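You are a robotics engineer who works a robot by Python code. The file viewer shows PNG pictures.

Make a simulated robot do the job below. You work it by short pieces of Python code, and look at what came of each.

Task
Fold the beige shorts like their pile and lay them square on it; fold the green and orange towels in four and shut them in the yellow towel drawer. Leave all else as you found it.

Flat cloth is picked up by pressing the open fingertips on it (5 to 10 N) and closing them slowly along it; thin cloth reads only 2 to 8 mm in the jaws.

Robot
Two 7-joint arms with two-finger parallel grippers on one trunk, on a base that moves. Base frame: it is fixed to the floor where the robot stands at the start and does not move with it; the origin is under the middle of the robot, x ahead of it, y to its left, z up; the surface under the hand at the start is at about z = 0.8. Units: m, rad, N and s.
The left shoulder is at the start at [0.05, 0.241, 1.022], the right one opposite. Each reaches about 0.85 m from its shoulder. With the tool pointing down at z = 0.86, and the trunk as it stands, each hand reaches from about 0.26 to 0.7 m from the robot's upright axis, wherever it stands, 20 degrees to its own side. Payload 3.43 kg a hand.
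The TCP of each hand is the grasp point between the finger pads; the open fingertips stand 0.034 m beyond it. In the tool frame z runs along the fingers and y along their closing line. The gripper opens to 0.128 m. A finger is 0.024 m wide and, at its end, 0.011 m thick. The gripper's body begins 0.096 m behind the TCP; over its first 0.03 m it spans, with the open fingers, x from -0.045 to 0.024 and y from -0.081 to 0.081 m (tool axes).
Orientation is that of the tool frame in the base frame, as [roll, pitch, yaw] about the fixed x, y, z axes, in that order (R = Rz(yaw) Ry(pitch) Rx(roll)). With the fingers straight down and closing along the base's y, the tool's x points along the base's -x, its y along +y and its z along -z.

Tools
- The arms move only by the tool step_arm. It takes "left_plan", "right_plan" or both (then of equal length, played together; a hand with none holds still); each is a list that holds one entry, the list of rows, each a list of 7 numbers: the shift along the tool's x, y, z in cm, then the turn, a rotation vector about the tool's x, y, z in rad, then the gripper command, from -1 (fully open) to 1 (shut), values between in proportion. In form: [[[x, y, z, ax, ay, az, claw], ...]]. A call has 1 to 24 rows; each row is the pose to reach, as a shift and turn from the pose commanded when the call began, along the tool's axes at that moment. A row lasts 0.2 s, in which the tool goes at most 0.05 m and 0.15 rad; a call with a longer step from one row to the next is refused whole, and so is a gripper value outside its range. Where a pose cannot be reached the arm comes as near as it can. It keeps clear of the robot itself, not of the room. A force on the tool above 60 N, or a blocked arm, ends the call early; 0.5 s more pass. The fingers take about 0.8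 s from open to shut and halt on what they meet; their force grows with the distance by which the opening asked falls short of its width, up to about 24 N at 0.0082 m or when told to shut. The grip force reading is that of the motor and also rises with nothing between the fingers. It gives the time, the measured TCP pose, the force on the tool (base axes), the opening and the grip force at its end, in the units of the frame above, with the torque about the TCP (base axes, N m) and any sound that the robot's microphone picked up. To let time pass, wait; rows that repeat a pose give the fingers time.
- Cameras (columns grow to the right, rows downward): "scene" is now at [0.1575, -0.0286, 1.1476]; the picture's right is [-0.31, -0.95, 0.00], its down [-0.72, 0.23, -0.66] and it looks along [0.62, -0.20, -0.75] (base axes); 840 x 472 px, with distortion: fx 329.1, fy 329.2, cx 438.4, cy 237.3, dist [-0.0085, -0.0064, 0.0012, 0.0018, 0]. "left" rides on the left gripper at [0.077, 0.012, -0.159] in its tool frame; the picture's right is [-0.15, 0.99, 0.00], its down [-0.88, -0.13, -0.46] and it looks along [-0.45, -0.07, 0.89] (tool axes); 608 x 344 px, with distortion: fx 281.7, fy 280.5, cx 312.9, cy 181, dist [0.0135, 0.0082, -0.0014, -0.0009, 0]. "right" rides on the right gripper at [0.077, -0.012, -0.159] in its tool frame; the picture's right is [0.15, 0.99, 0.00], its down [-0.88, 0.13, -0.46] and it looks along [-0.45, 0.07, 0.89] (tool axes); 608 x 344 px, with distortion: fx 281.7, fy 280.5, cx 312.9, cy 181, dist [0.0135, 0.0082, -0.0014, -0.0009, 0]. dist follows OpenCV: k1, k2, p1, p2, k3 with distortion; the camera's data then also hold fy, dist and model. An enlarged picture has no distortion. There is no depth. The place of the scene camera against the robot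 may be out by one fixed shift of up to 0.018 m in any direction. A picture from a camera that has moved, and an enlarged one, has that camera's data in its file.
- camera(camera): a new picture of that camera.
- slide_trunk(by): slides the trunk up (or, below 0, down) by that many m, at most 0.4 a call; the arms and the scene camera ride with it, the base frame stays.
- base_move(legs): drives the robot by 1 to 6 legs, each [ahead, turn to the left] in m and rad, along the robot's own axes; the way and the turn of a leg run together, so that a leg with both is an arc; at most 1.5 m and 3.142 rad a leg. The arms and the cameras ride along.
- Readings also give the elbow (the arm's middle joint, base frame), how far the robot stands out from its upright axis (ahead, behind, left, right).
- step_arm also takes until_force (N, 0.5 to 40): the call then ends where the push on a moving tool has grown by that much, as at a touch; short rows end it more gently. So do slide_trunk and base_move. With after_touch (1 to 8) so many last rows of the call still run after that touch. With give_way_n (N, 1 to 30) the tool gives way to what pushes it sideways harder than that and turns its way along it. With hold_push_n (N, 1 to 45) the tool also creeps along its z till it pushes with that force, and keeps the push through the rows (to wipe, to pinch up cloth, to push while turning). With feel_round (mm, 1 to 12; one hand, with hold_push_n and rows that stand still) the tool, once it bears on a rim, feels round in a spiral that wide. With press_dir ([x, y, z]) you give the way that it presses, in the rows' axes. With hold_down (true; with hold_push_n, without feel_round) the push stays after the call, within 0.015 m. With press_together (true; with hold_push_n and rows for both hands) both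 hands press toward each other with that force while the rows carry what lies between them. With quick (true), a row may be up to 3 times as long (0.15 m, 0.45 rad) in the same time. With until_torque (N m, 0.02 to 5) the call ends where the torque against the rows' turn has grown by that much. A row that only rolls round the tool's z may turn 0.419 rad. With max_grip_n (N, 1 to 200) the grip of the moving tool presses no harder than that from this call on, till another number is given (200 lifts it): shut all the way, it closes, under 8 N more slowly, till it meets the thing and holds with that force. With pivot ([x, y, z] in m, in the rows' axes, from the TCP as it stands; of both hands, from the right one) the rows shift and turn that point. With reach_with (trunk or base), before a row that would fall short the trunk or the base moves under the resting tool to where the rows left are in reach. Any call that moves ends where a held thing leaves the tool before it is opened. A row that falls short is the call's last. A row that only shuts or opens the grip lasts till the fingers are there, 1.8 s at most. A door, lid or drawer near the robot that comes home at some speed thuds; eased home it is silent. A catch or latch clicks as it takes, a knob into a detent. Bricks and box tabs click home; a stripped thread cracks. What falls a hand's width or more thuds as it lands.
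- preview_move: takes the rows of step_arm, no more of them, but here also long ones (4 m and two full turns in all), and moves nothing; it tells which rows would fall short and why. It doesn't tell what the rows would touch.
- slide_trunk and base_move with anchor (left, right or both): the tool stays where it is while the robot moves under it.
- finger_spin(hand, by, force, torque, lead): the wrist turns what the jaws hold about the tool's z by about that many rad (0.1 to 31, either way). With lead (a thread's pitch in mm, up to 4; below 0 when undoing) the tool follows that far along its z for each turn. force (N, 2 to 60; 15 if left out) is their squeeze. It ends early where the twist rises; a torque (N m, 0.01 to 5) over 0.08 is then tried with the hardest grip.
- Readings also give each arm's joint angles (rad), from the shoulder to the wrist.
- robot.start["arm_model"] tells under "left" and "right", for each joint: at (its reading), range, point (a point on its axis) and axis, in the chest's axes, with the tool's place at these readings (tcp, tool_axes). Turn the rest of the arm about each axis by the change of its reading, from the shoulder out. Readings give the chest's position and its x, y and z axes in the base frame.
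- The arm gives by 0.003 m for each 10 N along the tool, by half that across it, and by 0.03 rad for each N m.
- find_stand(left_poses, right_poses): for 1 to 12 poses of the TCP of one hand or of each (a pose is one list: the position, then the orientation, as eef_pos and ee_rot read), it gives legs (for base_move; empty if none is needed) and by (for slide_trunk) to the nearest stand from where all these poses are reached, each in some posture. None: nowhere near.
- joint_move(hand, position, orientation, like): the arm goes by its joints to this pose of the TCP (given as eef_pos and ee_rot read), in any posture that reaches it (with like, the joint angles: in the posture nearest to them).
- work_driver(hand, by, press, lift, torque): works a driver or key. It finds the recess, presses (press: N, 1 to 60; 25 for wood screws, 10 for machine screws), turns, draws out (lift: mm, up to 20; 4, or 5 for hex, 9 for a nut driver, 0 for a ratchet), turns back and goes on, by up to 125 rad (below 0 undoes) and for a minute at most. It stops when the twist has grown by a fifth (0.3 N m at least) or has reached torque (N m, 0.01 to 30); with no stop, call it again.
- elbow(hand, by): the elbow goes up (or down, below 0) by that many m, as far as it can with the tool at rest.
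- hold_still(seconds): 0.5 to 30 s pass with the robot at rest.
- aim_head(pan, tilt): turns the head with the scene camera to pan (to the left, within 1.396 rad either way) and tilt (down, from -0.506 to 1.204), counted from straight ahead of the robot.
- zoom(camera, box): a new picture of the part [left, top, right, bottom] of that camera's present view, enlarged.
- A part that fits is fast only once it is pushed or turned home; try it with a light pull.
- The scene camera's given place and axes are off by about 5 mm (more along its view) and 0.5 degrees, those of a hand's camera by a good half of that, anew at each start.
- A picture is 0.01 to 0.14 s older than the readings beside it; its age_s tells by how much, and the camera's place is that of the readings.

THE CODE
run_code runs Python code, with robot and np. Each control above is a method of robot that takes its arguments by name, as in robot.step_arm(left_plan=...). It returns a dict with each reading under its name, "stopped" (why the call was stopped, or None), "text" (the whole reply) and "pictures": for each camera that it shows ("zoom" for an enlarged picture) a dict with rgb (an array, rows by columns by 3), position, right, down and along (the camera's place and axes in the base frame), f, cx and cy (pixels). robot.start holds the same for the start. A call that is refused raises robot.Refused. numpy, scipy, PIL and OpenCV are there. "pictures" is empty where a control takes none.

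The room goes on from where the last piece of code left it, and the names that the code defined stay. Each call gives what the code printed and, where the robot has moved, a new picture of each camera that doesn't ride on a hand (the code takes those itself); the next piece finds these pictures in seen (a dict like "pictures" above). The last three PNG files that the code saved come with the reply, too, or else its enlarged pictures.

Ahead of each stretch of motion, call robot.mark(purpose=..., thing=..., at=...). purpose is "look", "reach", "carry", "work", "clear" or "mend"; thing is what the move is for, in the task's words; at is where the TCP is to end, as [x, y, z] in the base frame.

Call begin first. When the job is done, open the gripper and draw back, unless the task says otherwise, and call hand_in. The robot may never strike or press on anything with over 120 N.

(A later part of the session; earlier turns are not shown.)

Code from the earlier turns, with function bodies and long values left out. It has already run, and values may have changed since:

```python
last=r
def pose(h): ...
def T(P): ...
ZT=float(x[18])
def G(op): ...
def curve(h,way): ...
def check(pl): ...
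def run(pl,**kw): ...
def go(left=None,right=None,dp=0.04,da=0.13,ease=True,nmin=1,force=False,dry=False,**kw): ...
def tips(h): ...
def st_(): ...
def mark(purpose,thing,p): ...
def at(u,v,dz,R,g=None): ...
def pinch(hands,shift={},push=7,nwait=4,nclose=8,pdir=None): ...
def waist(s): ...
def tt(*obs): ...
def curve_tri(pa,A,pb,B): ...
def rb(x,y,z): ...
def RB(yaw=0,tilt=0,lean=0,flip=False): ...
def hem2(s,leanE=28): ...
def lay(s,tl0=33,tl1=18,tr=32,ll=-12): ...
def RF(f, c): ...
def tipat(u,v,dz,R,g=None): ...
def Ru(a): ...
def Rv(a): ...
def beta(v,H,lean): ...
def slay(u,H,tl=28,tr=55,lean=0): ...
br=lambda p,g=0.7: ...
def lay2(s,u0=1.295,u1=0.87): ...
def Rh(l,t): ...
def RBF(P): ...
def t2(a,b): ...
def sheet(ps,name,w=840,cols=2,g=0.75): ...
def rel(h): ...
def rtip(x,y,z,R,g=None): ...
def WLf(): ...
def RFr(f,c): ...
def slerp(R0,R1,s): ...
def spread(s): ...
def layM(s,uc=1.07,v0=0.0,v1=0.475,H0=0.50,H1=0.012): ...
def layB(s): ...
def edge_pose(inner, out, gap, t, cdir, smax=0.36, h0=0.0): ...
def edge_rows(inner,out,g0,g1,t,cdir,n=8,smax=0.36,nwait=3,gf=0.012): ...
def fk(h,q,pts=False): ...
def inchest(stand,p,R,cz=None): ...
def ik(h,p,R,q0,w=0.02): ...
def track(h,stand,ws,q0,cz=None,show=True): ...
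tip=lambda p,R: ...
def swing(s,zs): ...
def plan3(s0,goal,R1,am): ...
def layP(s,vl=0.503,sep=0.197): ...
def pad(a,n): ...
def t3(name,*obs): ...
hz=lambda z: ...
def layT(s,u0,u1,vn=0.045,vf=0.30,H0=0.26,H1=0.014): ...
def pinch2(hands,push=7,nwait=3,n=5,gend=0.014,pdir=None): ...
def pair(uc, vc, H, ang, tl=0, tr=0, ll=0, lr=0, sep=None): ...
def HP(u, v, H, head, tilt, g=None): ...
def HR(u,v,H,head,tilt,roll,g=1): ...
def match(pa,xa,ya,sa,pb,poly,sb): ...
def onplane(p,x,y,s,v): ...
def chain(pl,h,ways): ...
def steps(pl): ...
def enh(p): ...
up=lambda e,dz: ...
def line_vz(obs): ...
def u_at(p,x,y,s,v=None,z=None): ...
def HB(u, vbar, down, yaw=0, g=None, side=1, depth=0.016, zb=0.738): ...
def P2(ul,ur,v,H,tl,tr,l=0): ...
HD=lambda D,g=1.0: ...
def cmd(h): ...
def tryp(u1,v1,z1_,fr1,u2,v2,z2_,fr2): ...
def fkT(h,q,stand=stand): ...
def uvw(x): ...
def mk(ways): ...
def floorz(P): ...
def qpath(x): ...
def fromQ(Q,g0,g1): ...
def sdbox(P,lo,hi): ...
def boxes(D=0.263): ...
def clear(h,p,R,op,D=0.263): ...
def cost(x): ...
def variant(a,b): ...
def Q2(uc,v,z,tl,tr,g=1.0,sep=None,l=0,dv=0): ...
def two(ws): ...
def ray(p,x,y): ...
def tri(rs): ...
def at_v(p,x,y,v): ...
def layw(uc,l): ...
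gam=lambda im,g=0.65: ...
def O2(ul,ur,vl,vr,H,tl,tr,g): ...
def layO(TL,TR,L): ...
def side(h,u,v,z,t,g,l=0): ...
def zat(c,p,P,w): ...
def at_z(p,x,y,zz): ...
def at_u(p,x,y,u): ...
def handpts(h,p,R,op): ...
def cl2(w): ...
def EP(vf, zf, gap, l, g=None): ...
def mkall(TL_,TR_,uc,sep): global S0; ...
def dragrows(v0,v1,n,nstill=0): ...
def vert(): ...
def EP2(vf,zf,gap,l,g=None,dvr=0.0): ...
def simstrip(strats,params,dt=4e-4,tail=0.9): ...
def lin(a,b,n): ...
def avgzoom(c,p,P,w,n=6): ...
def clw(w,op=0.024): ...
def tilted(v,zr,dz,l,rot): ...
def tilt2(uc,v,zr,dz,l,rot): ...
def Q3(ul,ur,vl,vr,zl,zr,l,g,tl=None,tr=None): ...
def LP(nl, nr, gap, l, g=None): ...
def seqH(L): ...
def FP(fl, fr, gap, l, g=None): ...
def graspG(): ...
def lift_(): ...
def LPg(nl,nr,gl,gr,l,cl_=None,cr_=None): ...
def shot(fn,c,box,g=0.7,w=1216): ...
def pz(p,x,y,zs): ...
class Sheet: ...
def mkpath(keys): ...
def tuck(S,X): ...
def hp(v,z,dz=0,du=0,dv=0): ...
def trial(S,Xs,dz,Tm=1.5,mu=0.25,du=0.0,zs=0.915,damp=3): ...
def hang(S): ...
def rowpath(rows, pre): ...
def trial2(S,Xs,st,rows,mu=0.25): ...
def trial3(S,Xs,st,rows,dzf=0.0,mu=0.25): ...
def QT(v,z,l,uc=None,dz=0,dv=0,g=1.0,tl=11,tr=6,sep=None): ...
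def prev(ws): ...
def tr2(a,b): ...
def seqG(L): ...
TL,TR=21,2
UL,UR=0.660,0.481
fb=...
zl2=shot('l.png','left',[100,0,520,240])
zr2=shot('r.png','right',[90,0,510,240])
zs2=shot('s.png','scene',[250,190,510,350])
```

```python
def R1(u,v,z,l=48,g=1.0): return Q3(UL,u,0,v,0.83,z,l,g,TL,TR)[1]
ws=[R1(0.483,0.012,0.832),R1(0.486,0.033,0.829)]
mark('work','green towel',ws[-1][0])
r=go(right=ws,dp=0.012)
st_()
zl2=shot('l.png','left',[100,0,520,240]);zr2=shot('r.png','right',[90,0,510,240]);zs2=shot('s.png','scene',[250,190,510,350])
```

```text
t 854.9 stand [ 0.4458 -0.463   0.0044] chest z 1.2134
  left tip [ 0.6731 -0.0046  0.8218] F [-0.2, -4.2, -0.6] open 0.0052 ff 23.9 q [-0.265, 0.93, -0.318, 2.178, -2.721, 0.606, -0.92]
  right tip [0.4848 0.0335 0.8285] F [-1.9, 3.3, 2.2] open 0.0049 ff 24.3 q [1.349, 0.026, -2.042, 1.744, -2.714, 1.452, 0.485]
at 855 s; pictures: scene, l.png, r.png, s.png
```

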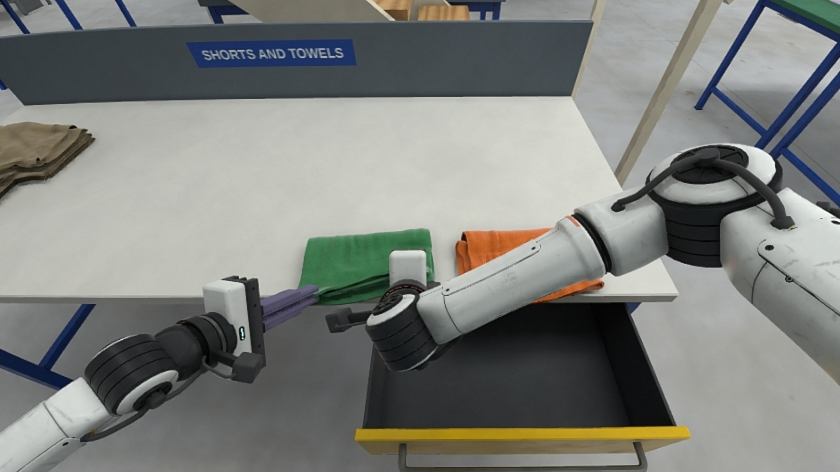

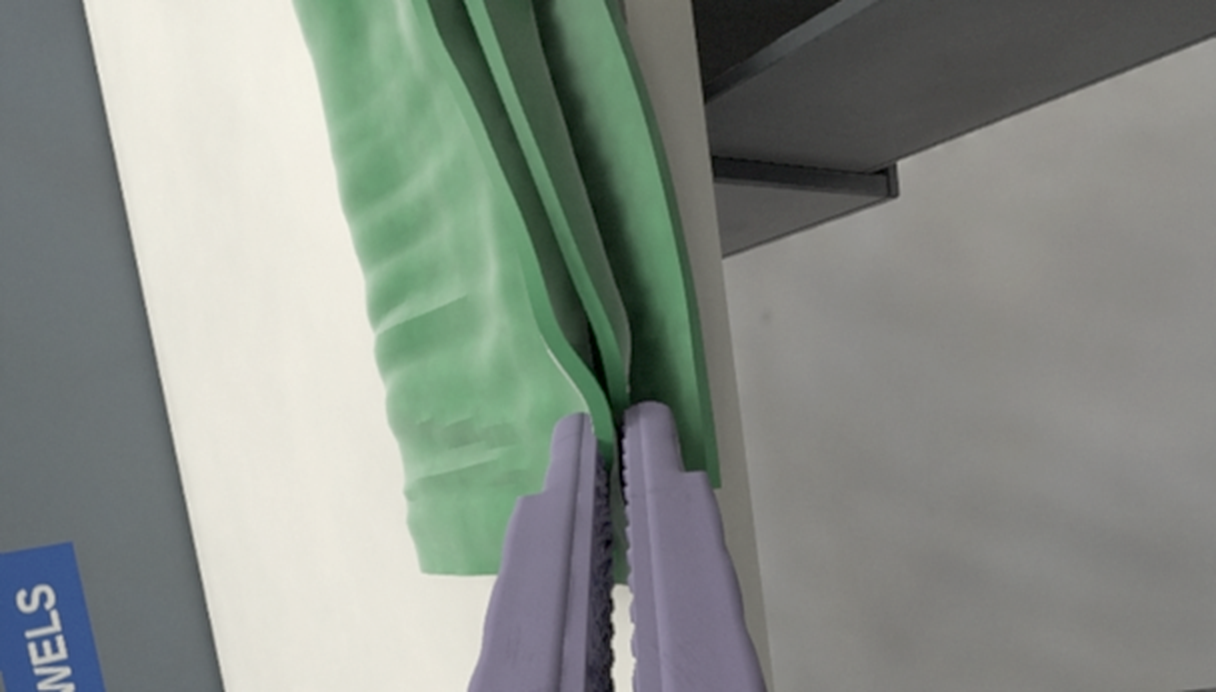

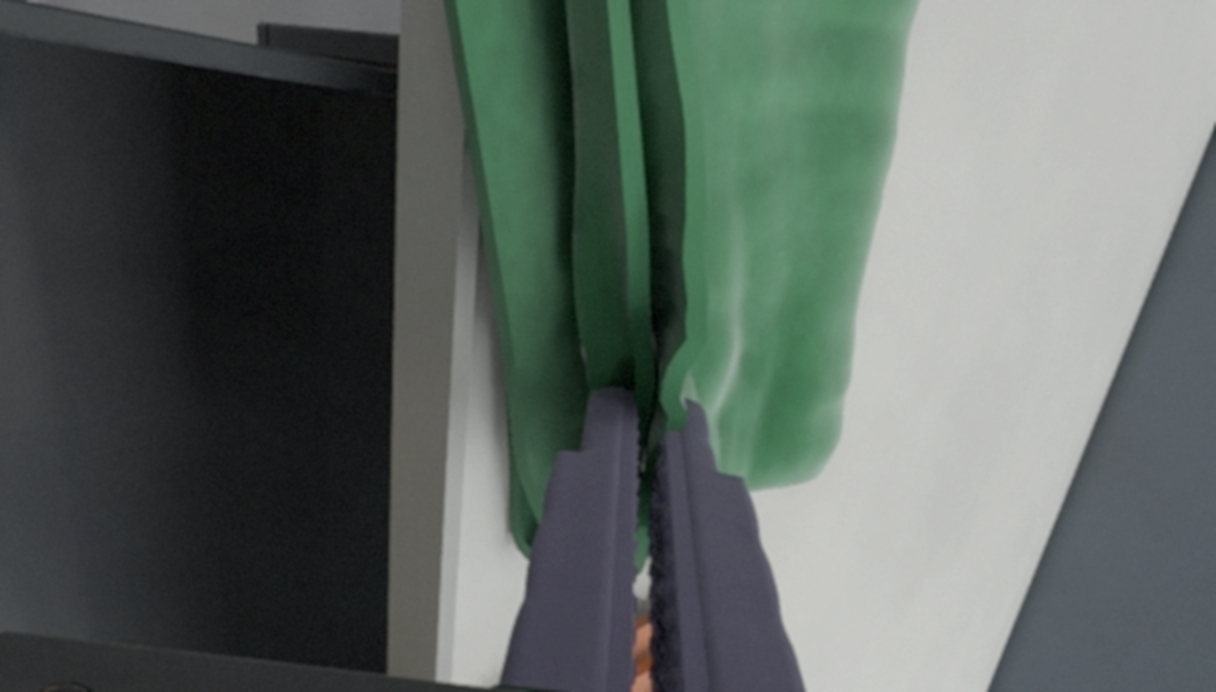

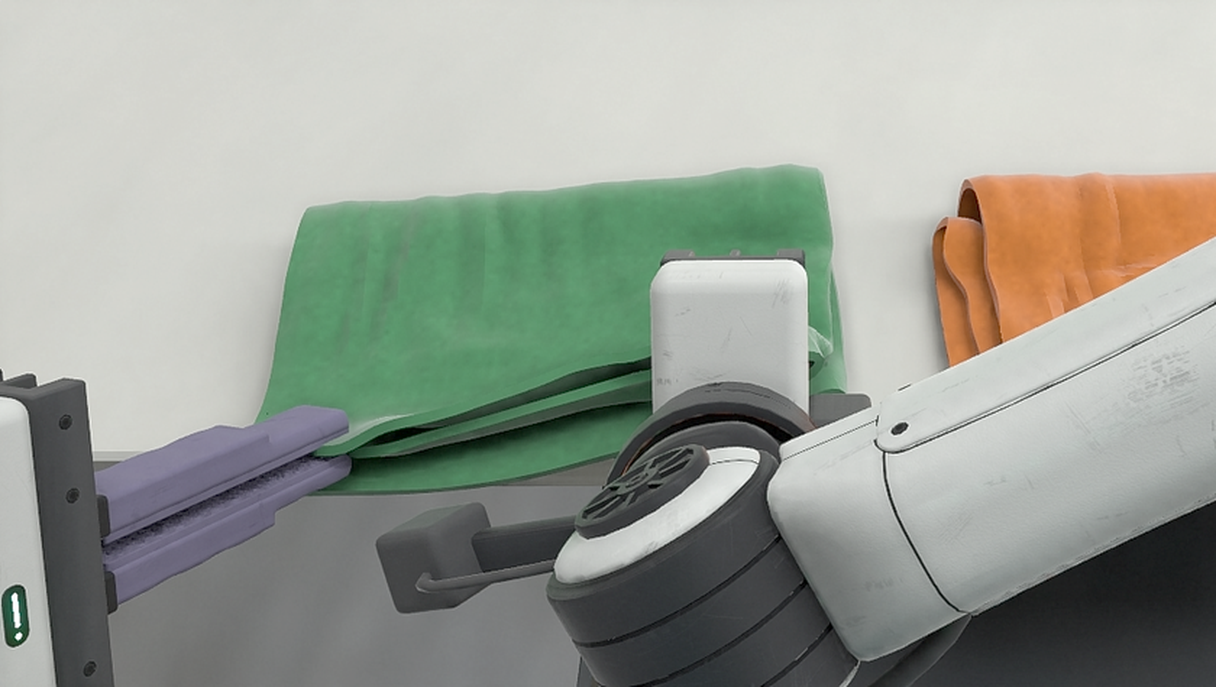

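```python
print('low hem R',[pz(zr2,*q,(0.801,)) for q in ((445,0),(478,220),(505,380),(510,520))])
print('edge R',[pz(zr2,*q,(ZT,)) for q in ((478,250),(455,600))])
print('fold',pz(zs2,305,210,(0.822,)),pz(zs2,600,184,(0.822,)),pz(zs2,820,168,(0.822,)))
p,R=pose('right');t_=tip(p,R)
print('corners',[T(t_+R[:,1]*s*0.0135+R[:,0]*x*0.012).round(4) for s in(-1,1) for x in(-1,1)])
```

```text
low hem R [[array([ 0.571, -0.01 ,  0.801])], [array([0.532, 0.001, 0.801])], [array([0.494, 0.012, 0.801])], [array([0.455, 0.017, 0.801])]]
edge R [[array([0.525, 0.003, 0.799])], [array([0.434, 0.002, 0.799])]]
fold [array([0.708, 0.12 , 0.822])] [array([0.57 , 0.135, 0.822])] [array([0.465, 0.145, 0.822])]
corners [array([0.4746, 0.0247, 0.8182]), array([0.4986, 0.0241, 0.8188]), array([0.4747, 0.0428, 0.8382]), array([0.4986, 0.0422, 0.8388])]
at 855 s; pictures: none, as the robot has not moved
```

```python
ws=[R1(0.486,0.035,0.8148),R1(0.484,0.010,0.8148),R1(0.483,0.0,0.8165)]
mark('work','green towel',ws[-1][0])
r=go(right=ws[:1],dp=0.006,nmin=3);print(last['right_ft_force'])
r=go(right=ws[1:],dp=0.008)
st_()
zl2=shot('l.png','left',[100,0,520,240]);zr2=shot('r.png','right',[90,0,510,240]);zs2=shot('s.png','scene',[250,190,510,350])
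```

```text
[-2.8, 3.3, 9.4]
t 857.4 stand [ 0.4458 -0.463   0.0044] chest z 1.2134
  left tip [ 0.673  -0.0051  0.8221] F [-0.3, -3.7, -0.4] open 0.0052 ff 23.8 q [-0.267, 0.932, -0.316, 2.18, -2.721, 0.607, -0.92]
  right tip [0.482  0.0018 0.8173] F [-1.0, 3.1, 5.4] open 0.0049 ff 24.2 q [1.304, 0.012, -2.073, 1.805, -2.765, 1.531, 0.548]
at 857 s; pictures: scene, l.png, r.png, s.png
```

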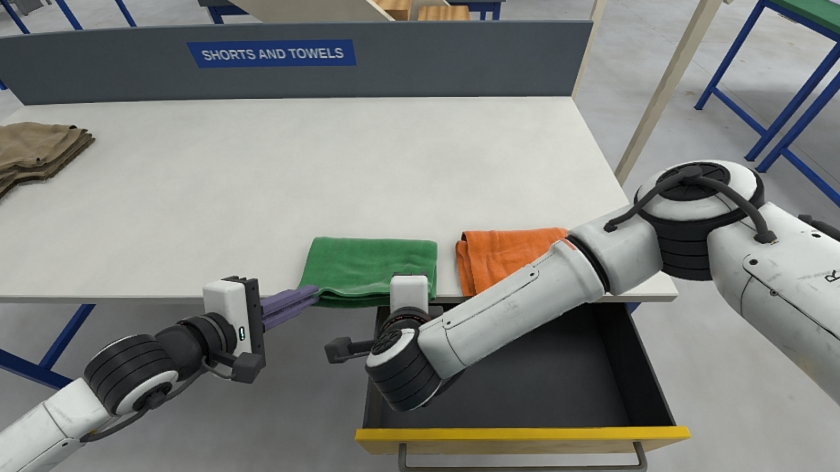

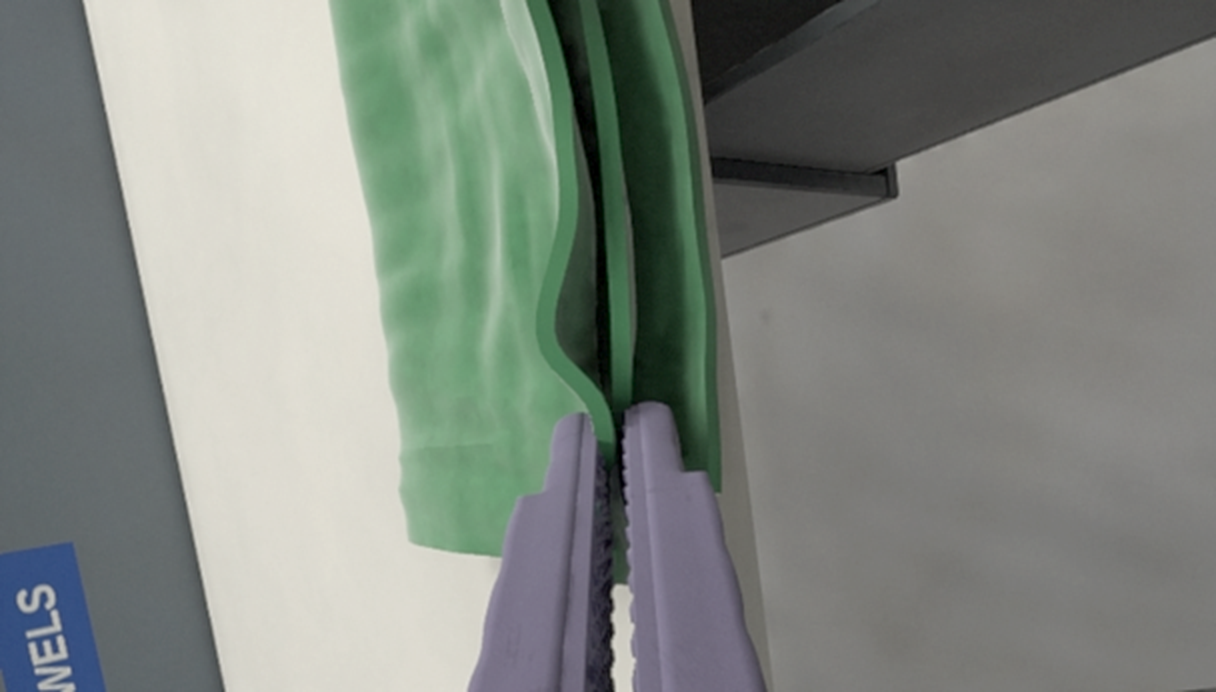

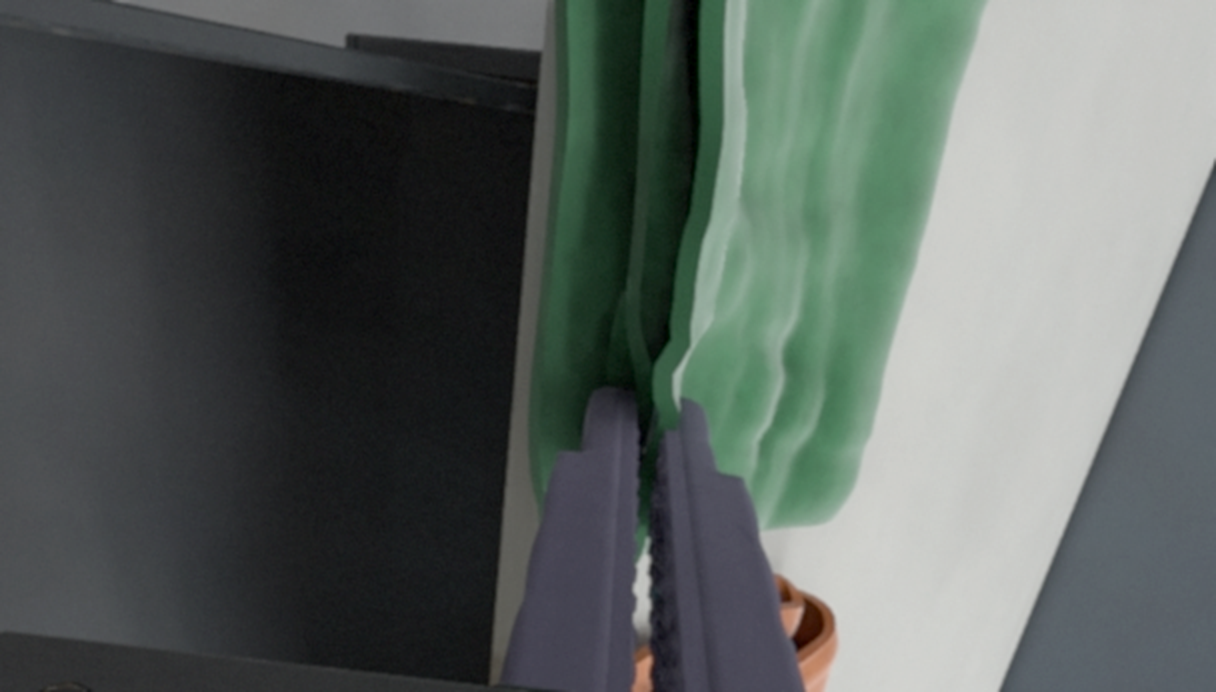

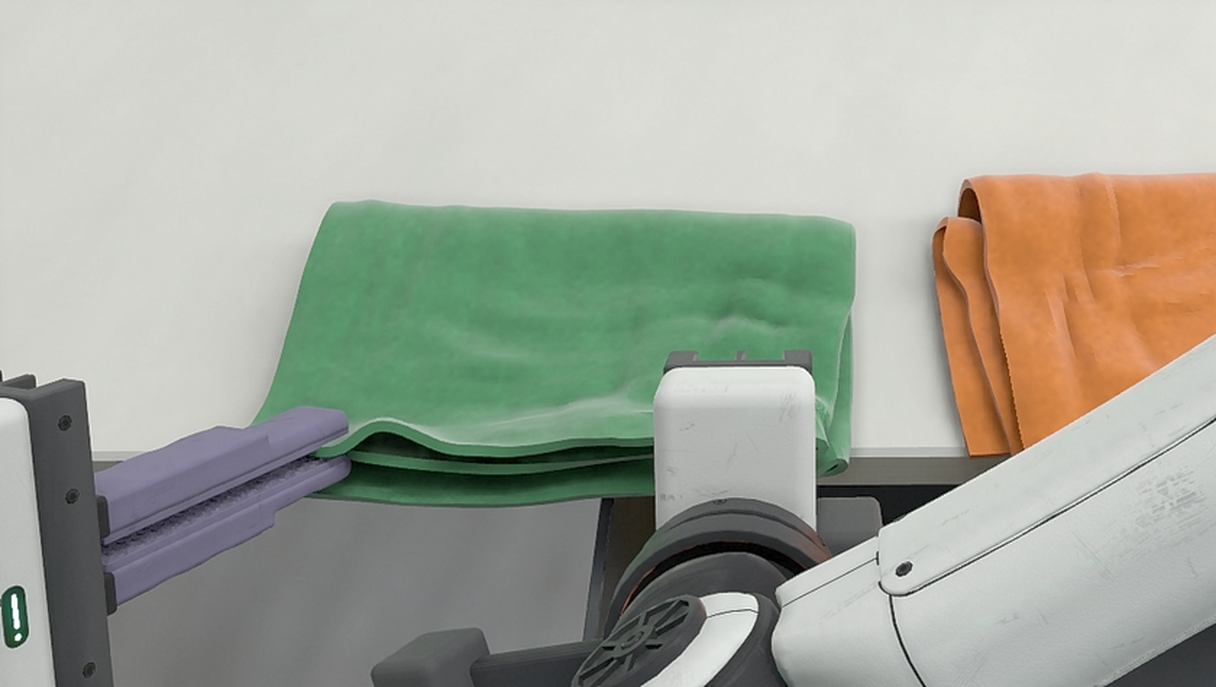

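```python
print('low hem R',[pz(zr2,*q,(0.801,)) for q in ((553,0),(545,250),(530,420))])
UL,UR=0.660,0.486
ws=[LP((-0.010,0.824),(-0.002,0.823),0.008,48,G(0.03)),LP((-0.014,0.822),(-0.008,0.823),0.02,48,G(0.045)),LP((-0.03,0.818),(-0.028,0.821),0.04,48,G(0.06)),LP((-0.045,0.812),(-0.047,0.815),0.065,48,G(0.07))]
mark('reach','green towel',ws[-1][0][0])
r=go(*two(ws),dp=0.009,ease=False)
st_()
zl2=shot('l.png','left',[100,0,520,240]);zr2=shot('r.png','right',[90,0,510,240]);zs2=shot('s.png','scene',[250,190,510,350])
```

```text
low hem R [[array([ 0.572, -0.025,  0.801])], [array([ 0.525, -0.021,  0.801])], [array([ 0.486, -0.021,  0.801])]]
t 858.9 stand [ 0.4458 -0.463   0.0044] chest z 1.2138
  left tip [ 0.6712 -0.0199  0.8336] F [0.0, -3.9, -1.0] open 0.0704 ff 0.0 q [-0.363, 0.885, -0.211, 2.25, -2.69, 0.656, -0.995]
  right tip [ 0.4845 -0.0247  0.8389] F [-1.4, 2.1, 1.1] open 0.0698 ff 0.1 q [1.353, -0.021, -2.072, 1.902, -2.705, 1.618, 0.604]
at 859 s; pictures: scene, l.png, r.png, s.png
```

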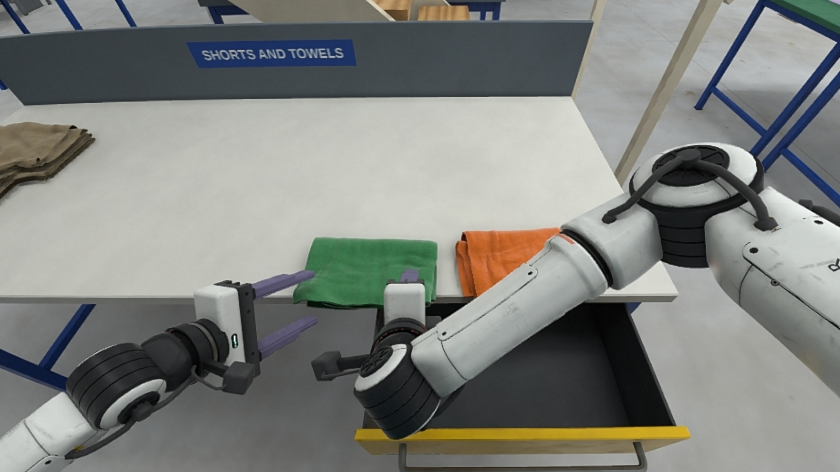

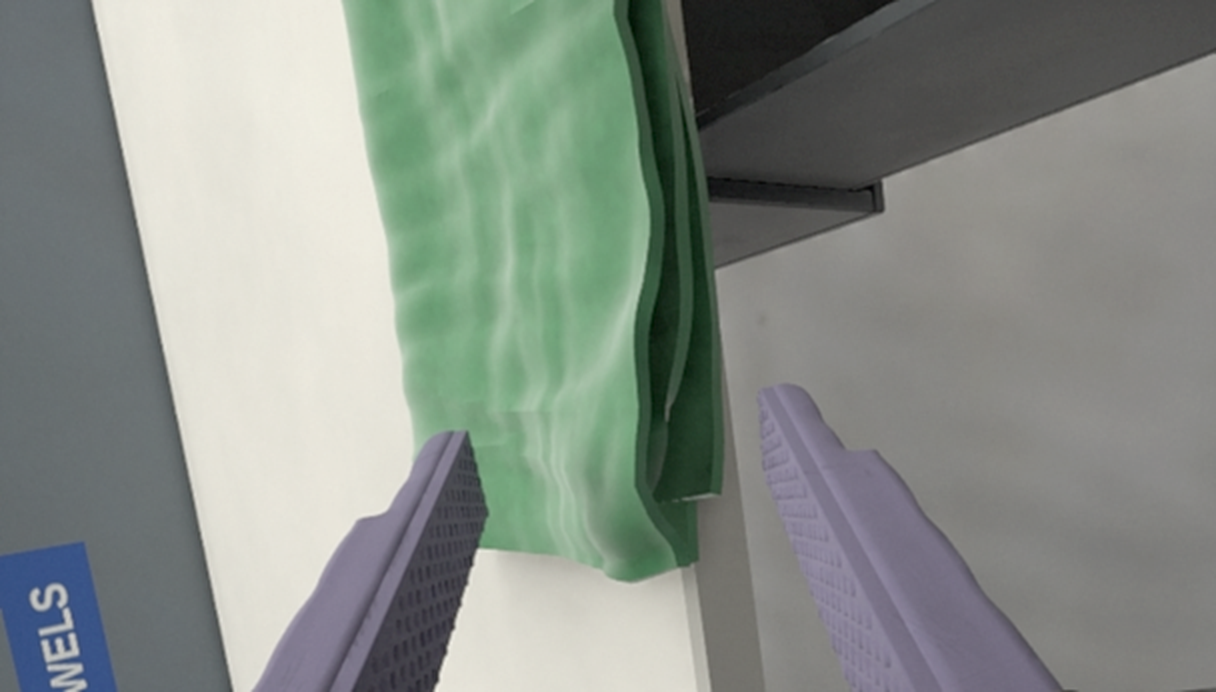

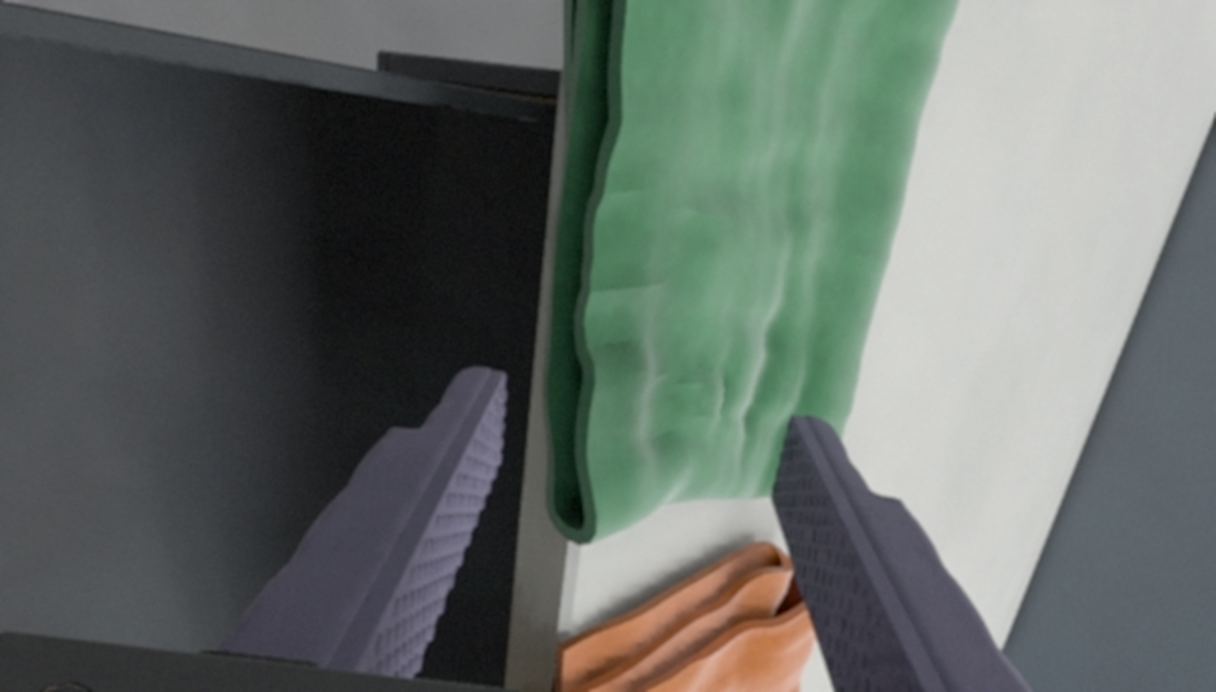

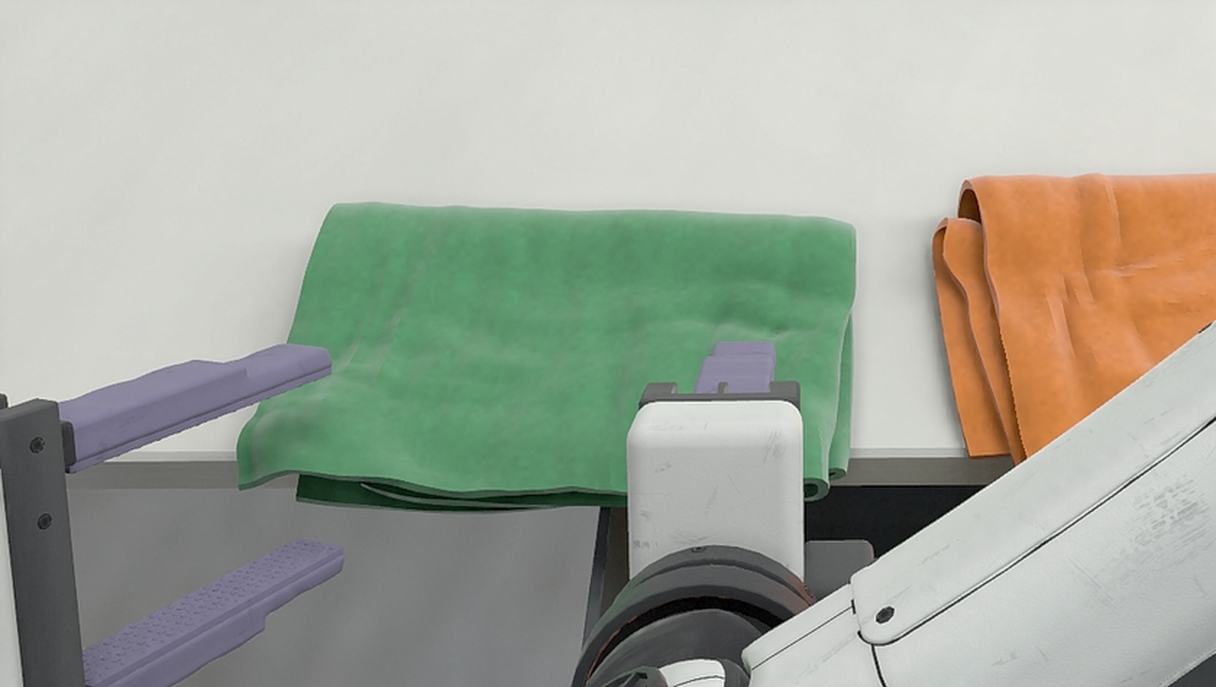

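```python
zs3=shot('s.png','scene',[290,275,390,330],g=0.6)
zl3=shot('l.png','left',[280,90,380,215],g=0.55,w=800)
print(tr2((zs2,297,500),(zl2,721,493)),tr2((zs2,240,488),(zl2,678,567)))
print('low hem L',[pz(zl2,*q,(0.801,)) for q in ((700,150),(718,320),(721,488),(696,560))])
print('top outer',[pz(zs2,*q,(0.815,0.825)) for q in ((290,474),(400,490),(500,495),(620,495),(815,497))])
print('top inner',[pz(zs2,*q,(0.81,0.82)) for q in ((360,484),(400,500),(470,511),(560,507))])
print('R',[pz(zr2,*q,(0.801,0.808)) for q in ((565,0),(552,250),(546,400),(550,500))])
```

```text
(array([ 0.6794, -0.0242,  0.8046]), 0.0015) (array([ 0.6941, -0.0306,  0.8281]), 0.0004)
low hem L [[array([ 0.588, -0.03 ,  0.801])], [array([ 0.631, -0.029,  0.801])], [array([ 0.677, -0.022,  0.801])], [array([ 0.699, -0.008,  0.801])]]
top outer [[array([ 0.682, -0.017,  0.815]), array([ 0.678, -0.022,  0.825])], [array([ 0.635, -0.024,  0.815]), array([ 0.631, -0.03 ,  0.825])], [array([ 0.593, -0.027,  0.815]), array([ 0.591, -0.032,  0.825])], [array([ 0.544, -0.027,  0.815]), array([ 0.542, -0.033,  0.825])], [array([ 0.464, -0.029,  0.815]), array([ 0.464, -0.034,  0.825])]]
top inner [[array([ 0.654, -0.019,  0.81 ]), array([ 0.65 , -0.024,  0.82 ])], [array([ 0.636, -0.026,  0.81 ]), array([ 0.632, -0.032,  0.82 ])], [array([ 0.606, -0.032,  0.81 ]), array([ 0.603, -0.037,  0.82 ])], [array([ 0.569, -0.03 ,  0.81 ]), array([ 0.567, -0.035,  0.82 ])]]
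R [[array([ 0.578, -0.028,  0.801]), array([ 0.577, -0.035,  0.808])], [array([ 0.524, -0.025,  0.801]), array([ 0.525, -0.032,  0.808])], [array([ 0.483, -0.022,  0.801]), array([ 0.486, -0.029,  0.808])], [array([ 0.451, -0.016,  0.801]), array([ 0.455, -0.023,  0.808])]]
at 859 s; pictures: s.png, l.png
```

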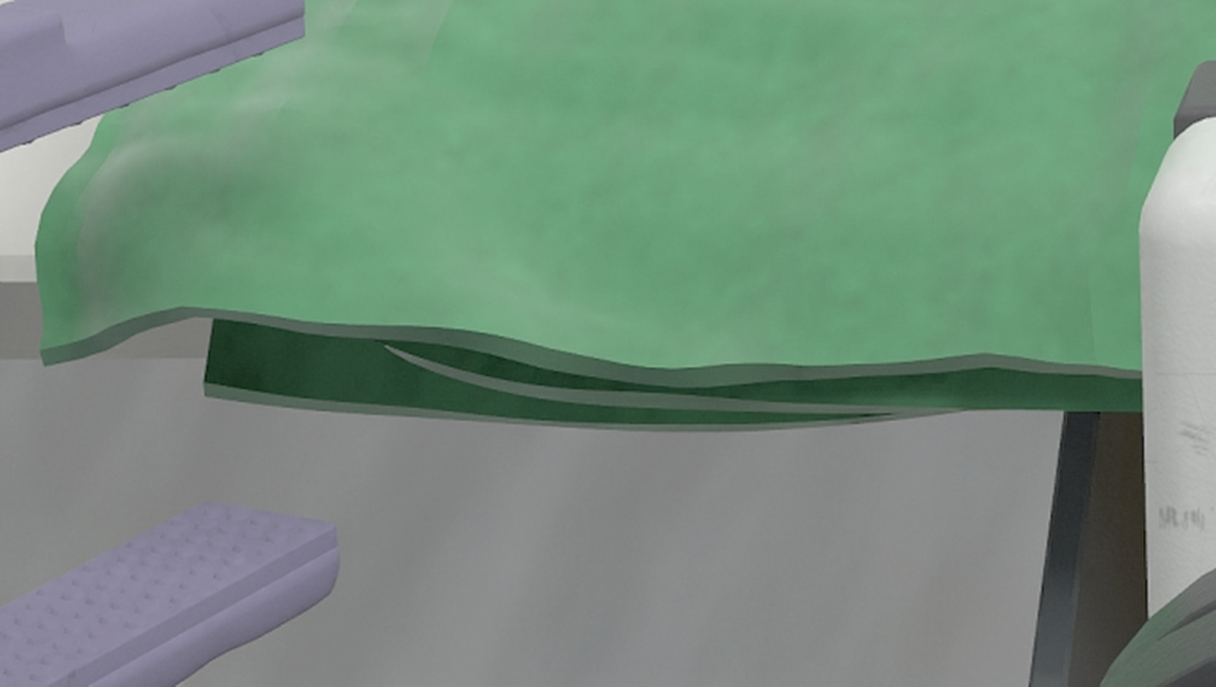

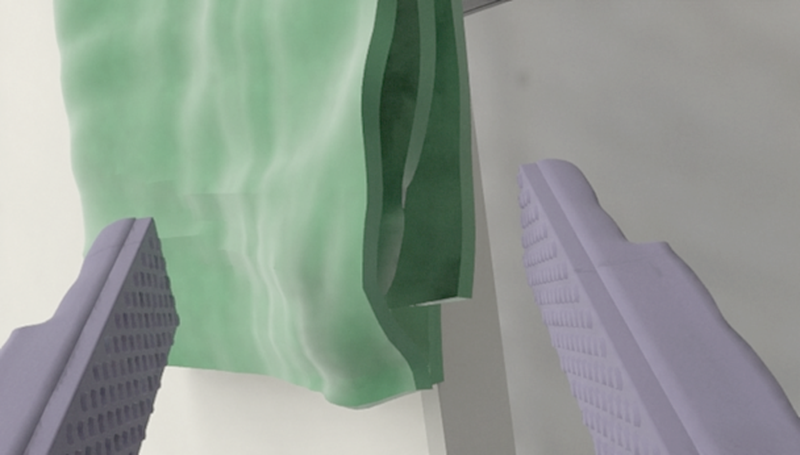

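```python
UL,UR=0.648,0.484;a=LP((-0.045,0.79),(-0.046,0.79),0.078,48)
UL,UR=0.637,0.482
ws=[a,LP((-0.032,0.773),(-0.032,0.773),0.08,48),LP((-0.010,0.776),(-0.006,0.776),0.08,48),LP((-0.007,0.792),(-0.004,0.792),0.075,48),LP((-0.004,0.806),(-0.001,0.806),0.055,48,G(0.045))]
print([cl2(w) for w in ws])
mark('reach','green towel',ws[-1][0][0])
go(*two(ws),dp=0.012,dry=True)
r=go(*two(ws),dp=0.012)
st_()
zl2=shot('l.png','left',[200,60,440,240],g=0.6);zr2=shot('r.png','right',[190,60,430,240],g=0.6);zs2=shot('s.png','scene',[250,190,510,350])
```

```text
[{'panel': 0.09, 'table': 0.041, 'wr': 0.36, 'floor': 0.162}, {'panel': 0.084, 'table': 0.028, 'wr': 0.354, 'floor': 0.145}, {'panel': 0.104, 'table': 0.006, 'wr': 0.355, 'floor': 0.148}, {'panel': 0.114, 'table': 0.003, 'wr': 0.358, 'floor': 0.164}, {'panel': 0.117, 'table': 0.004, 'wr': 0.359, 'floor': 0.181}]
9 rows: every row is in reach
t 861.3 stand [ 0.4459 -0.4628  0.0044] chest z 1.2144
  left tip [0.6485 0.0179 0.8235] F [-0.6, -3.5, -0.8] open 0.0454 ff 0.2 q [-0.169, 0.752, -0.321, 2.14, -2.688, 0.738, -1.072]
  right tip [0.4808 0.018  0.8265] F [-1.7, 2.2, 1.4] open 0.0448 ff 0.3 q [1.361, 0.014, -2.08, 1.787, -2.71, 1.482, 0.546]
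at 861 s; pictures: scene, l.png, r.png, s.png
```

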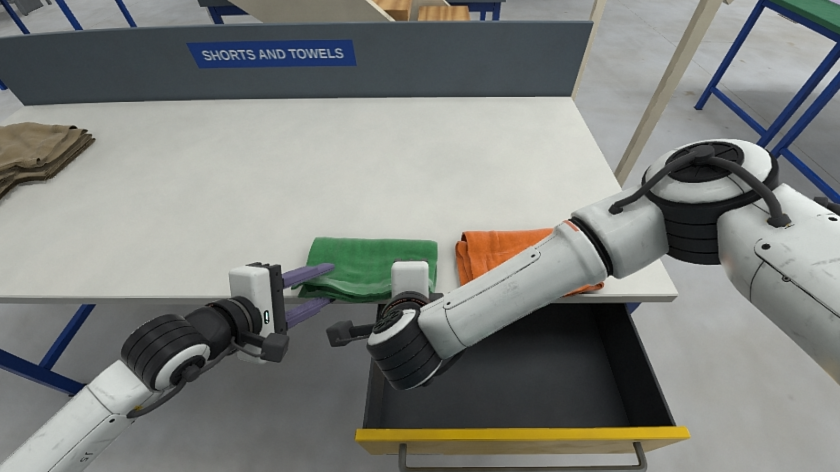

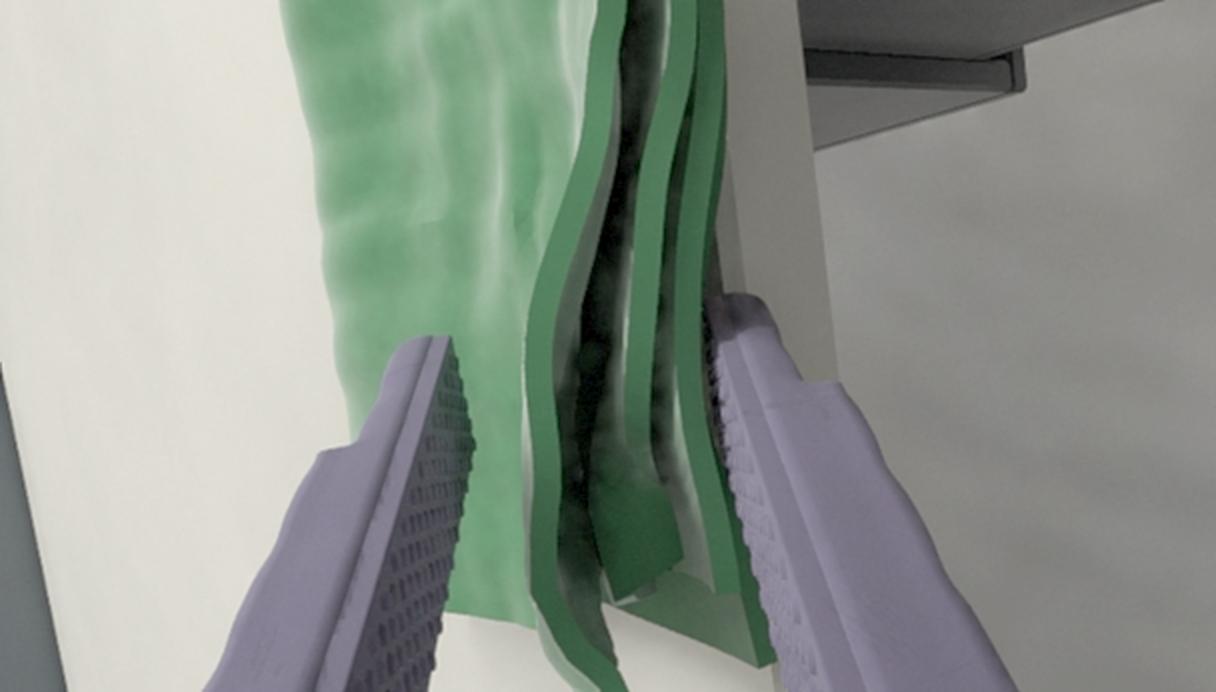

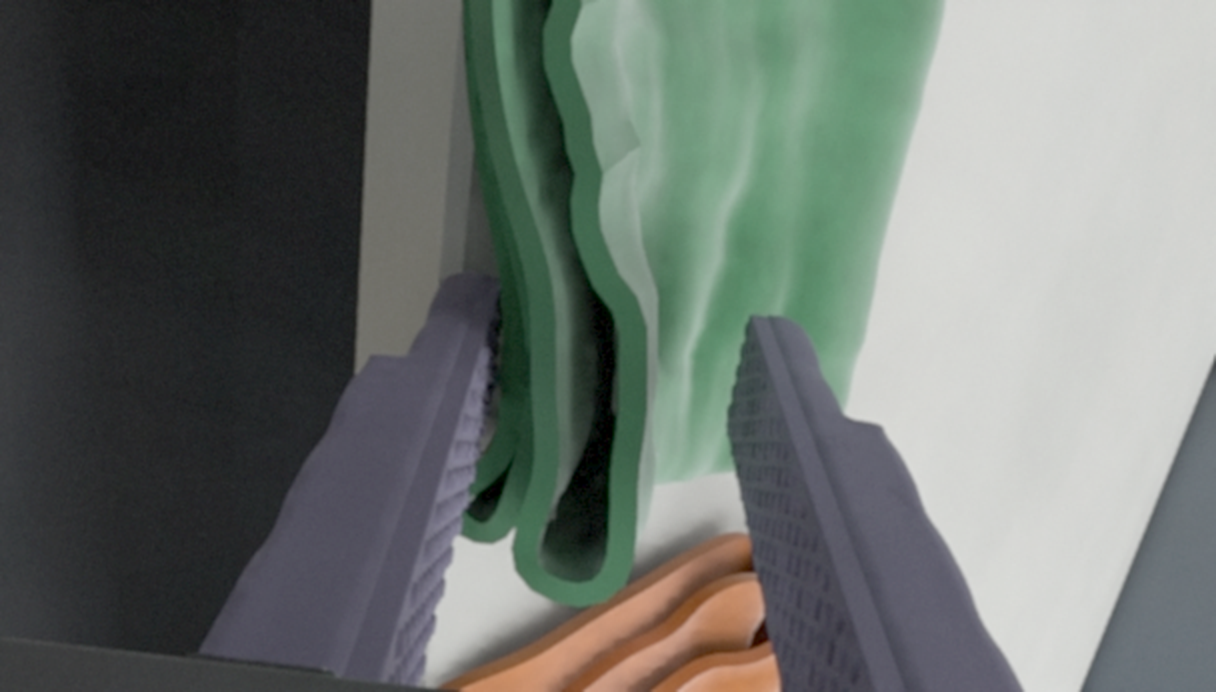

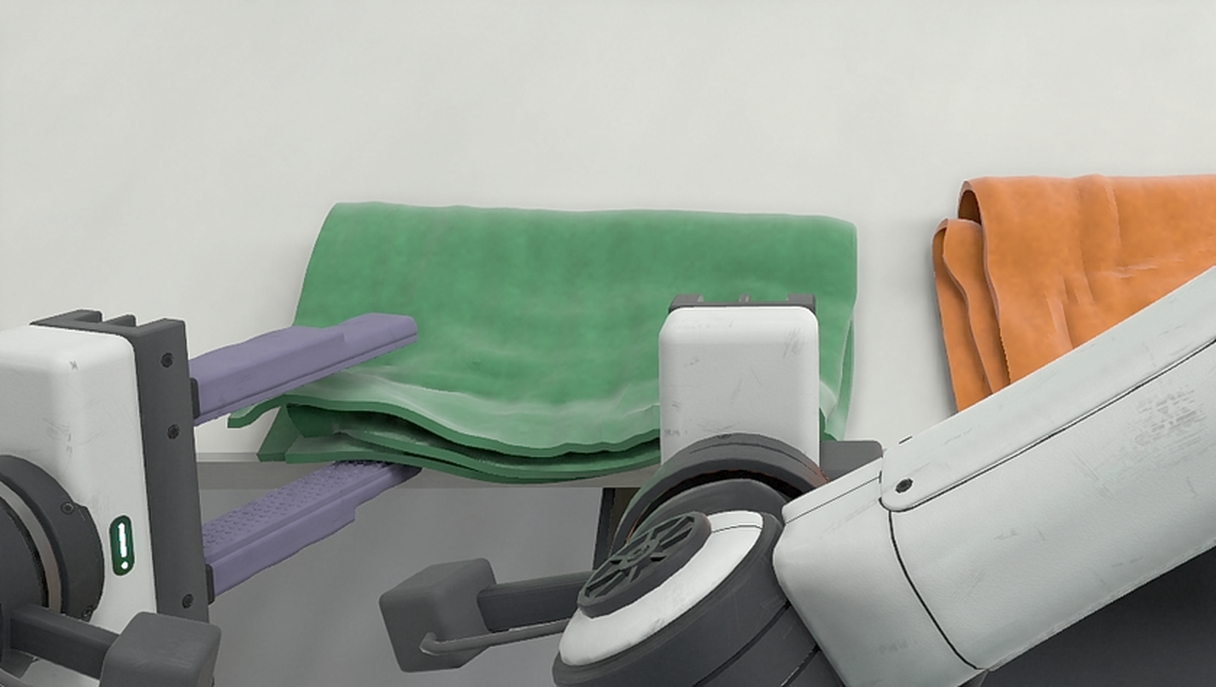

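```python
ws=[LP((-0.003,0.808),(0.0,0.808),0.045,48,G(0.025)),LP((-0.003,0.809),(0.0,0.809),0.034,48,G(0.008)),LP((-0.003,0.810),(0.0,0.810),0.02,48,1.0),LP((-0.003,0.811),(0.0,0.811),0.011,48,1.0)]
pl={'left':[w[0] for w in ws]+[ws[-1][0]]*2,'right':[w[1] for w in ws]+[ws[-1][1]]*2}
mark('reach','green towel',ws[-1][0][0])
r=run(pl)
st_()
zl2=shot('l.png','left',[200,60,440,240],g=0.6);zr2=shot('r.png','right',[190,60,430,240],g=0.6);zs2=shot('s.png','scene',[250,190,510,350])
```

```text
t 862.7 stand [ 0.4458 -0.4629  0.0044] chest z 1.2144
  left tip [0.6482 0.0048 0.813 ] F [0.6, -4.5, 2.3] open 0.0103 ff 24.2 q [-0.23, 0.745, -0.311, 2.145, -2.726, 0.698, -1.07]
  right tip [0.4804 0.0045 0.8154] F [-1.6, 2.4, 3.2] open 0.0106 ff 24.0 q [1.332, -0.002, -2.105, 1.796, -2.74, 1.508, 0.578]
at 863 s; pictures: scene, l.png, r.png, s.png
```

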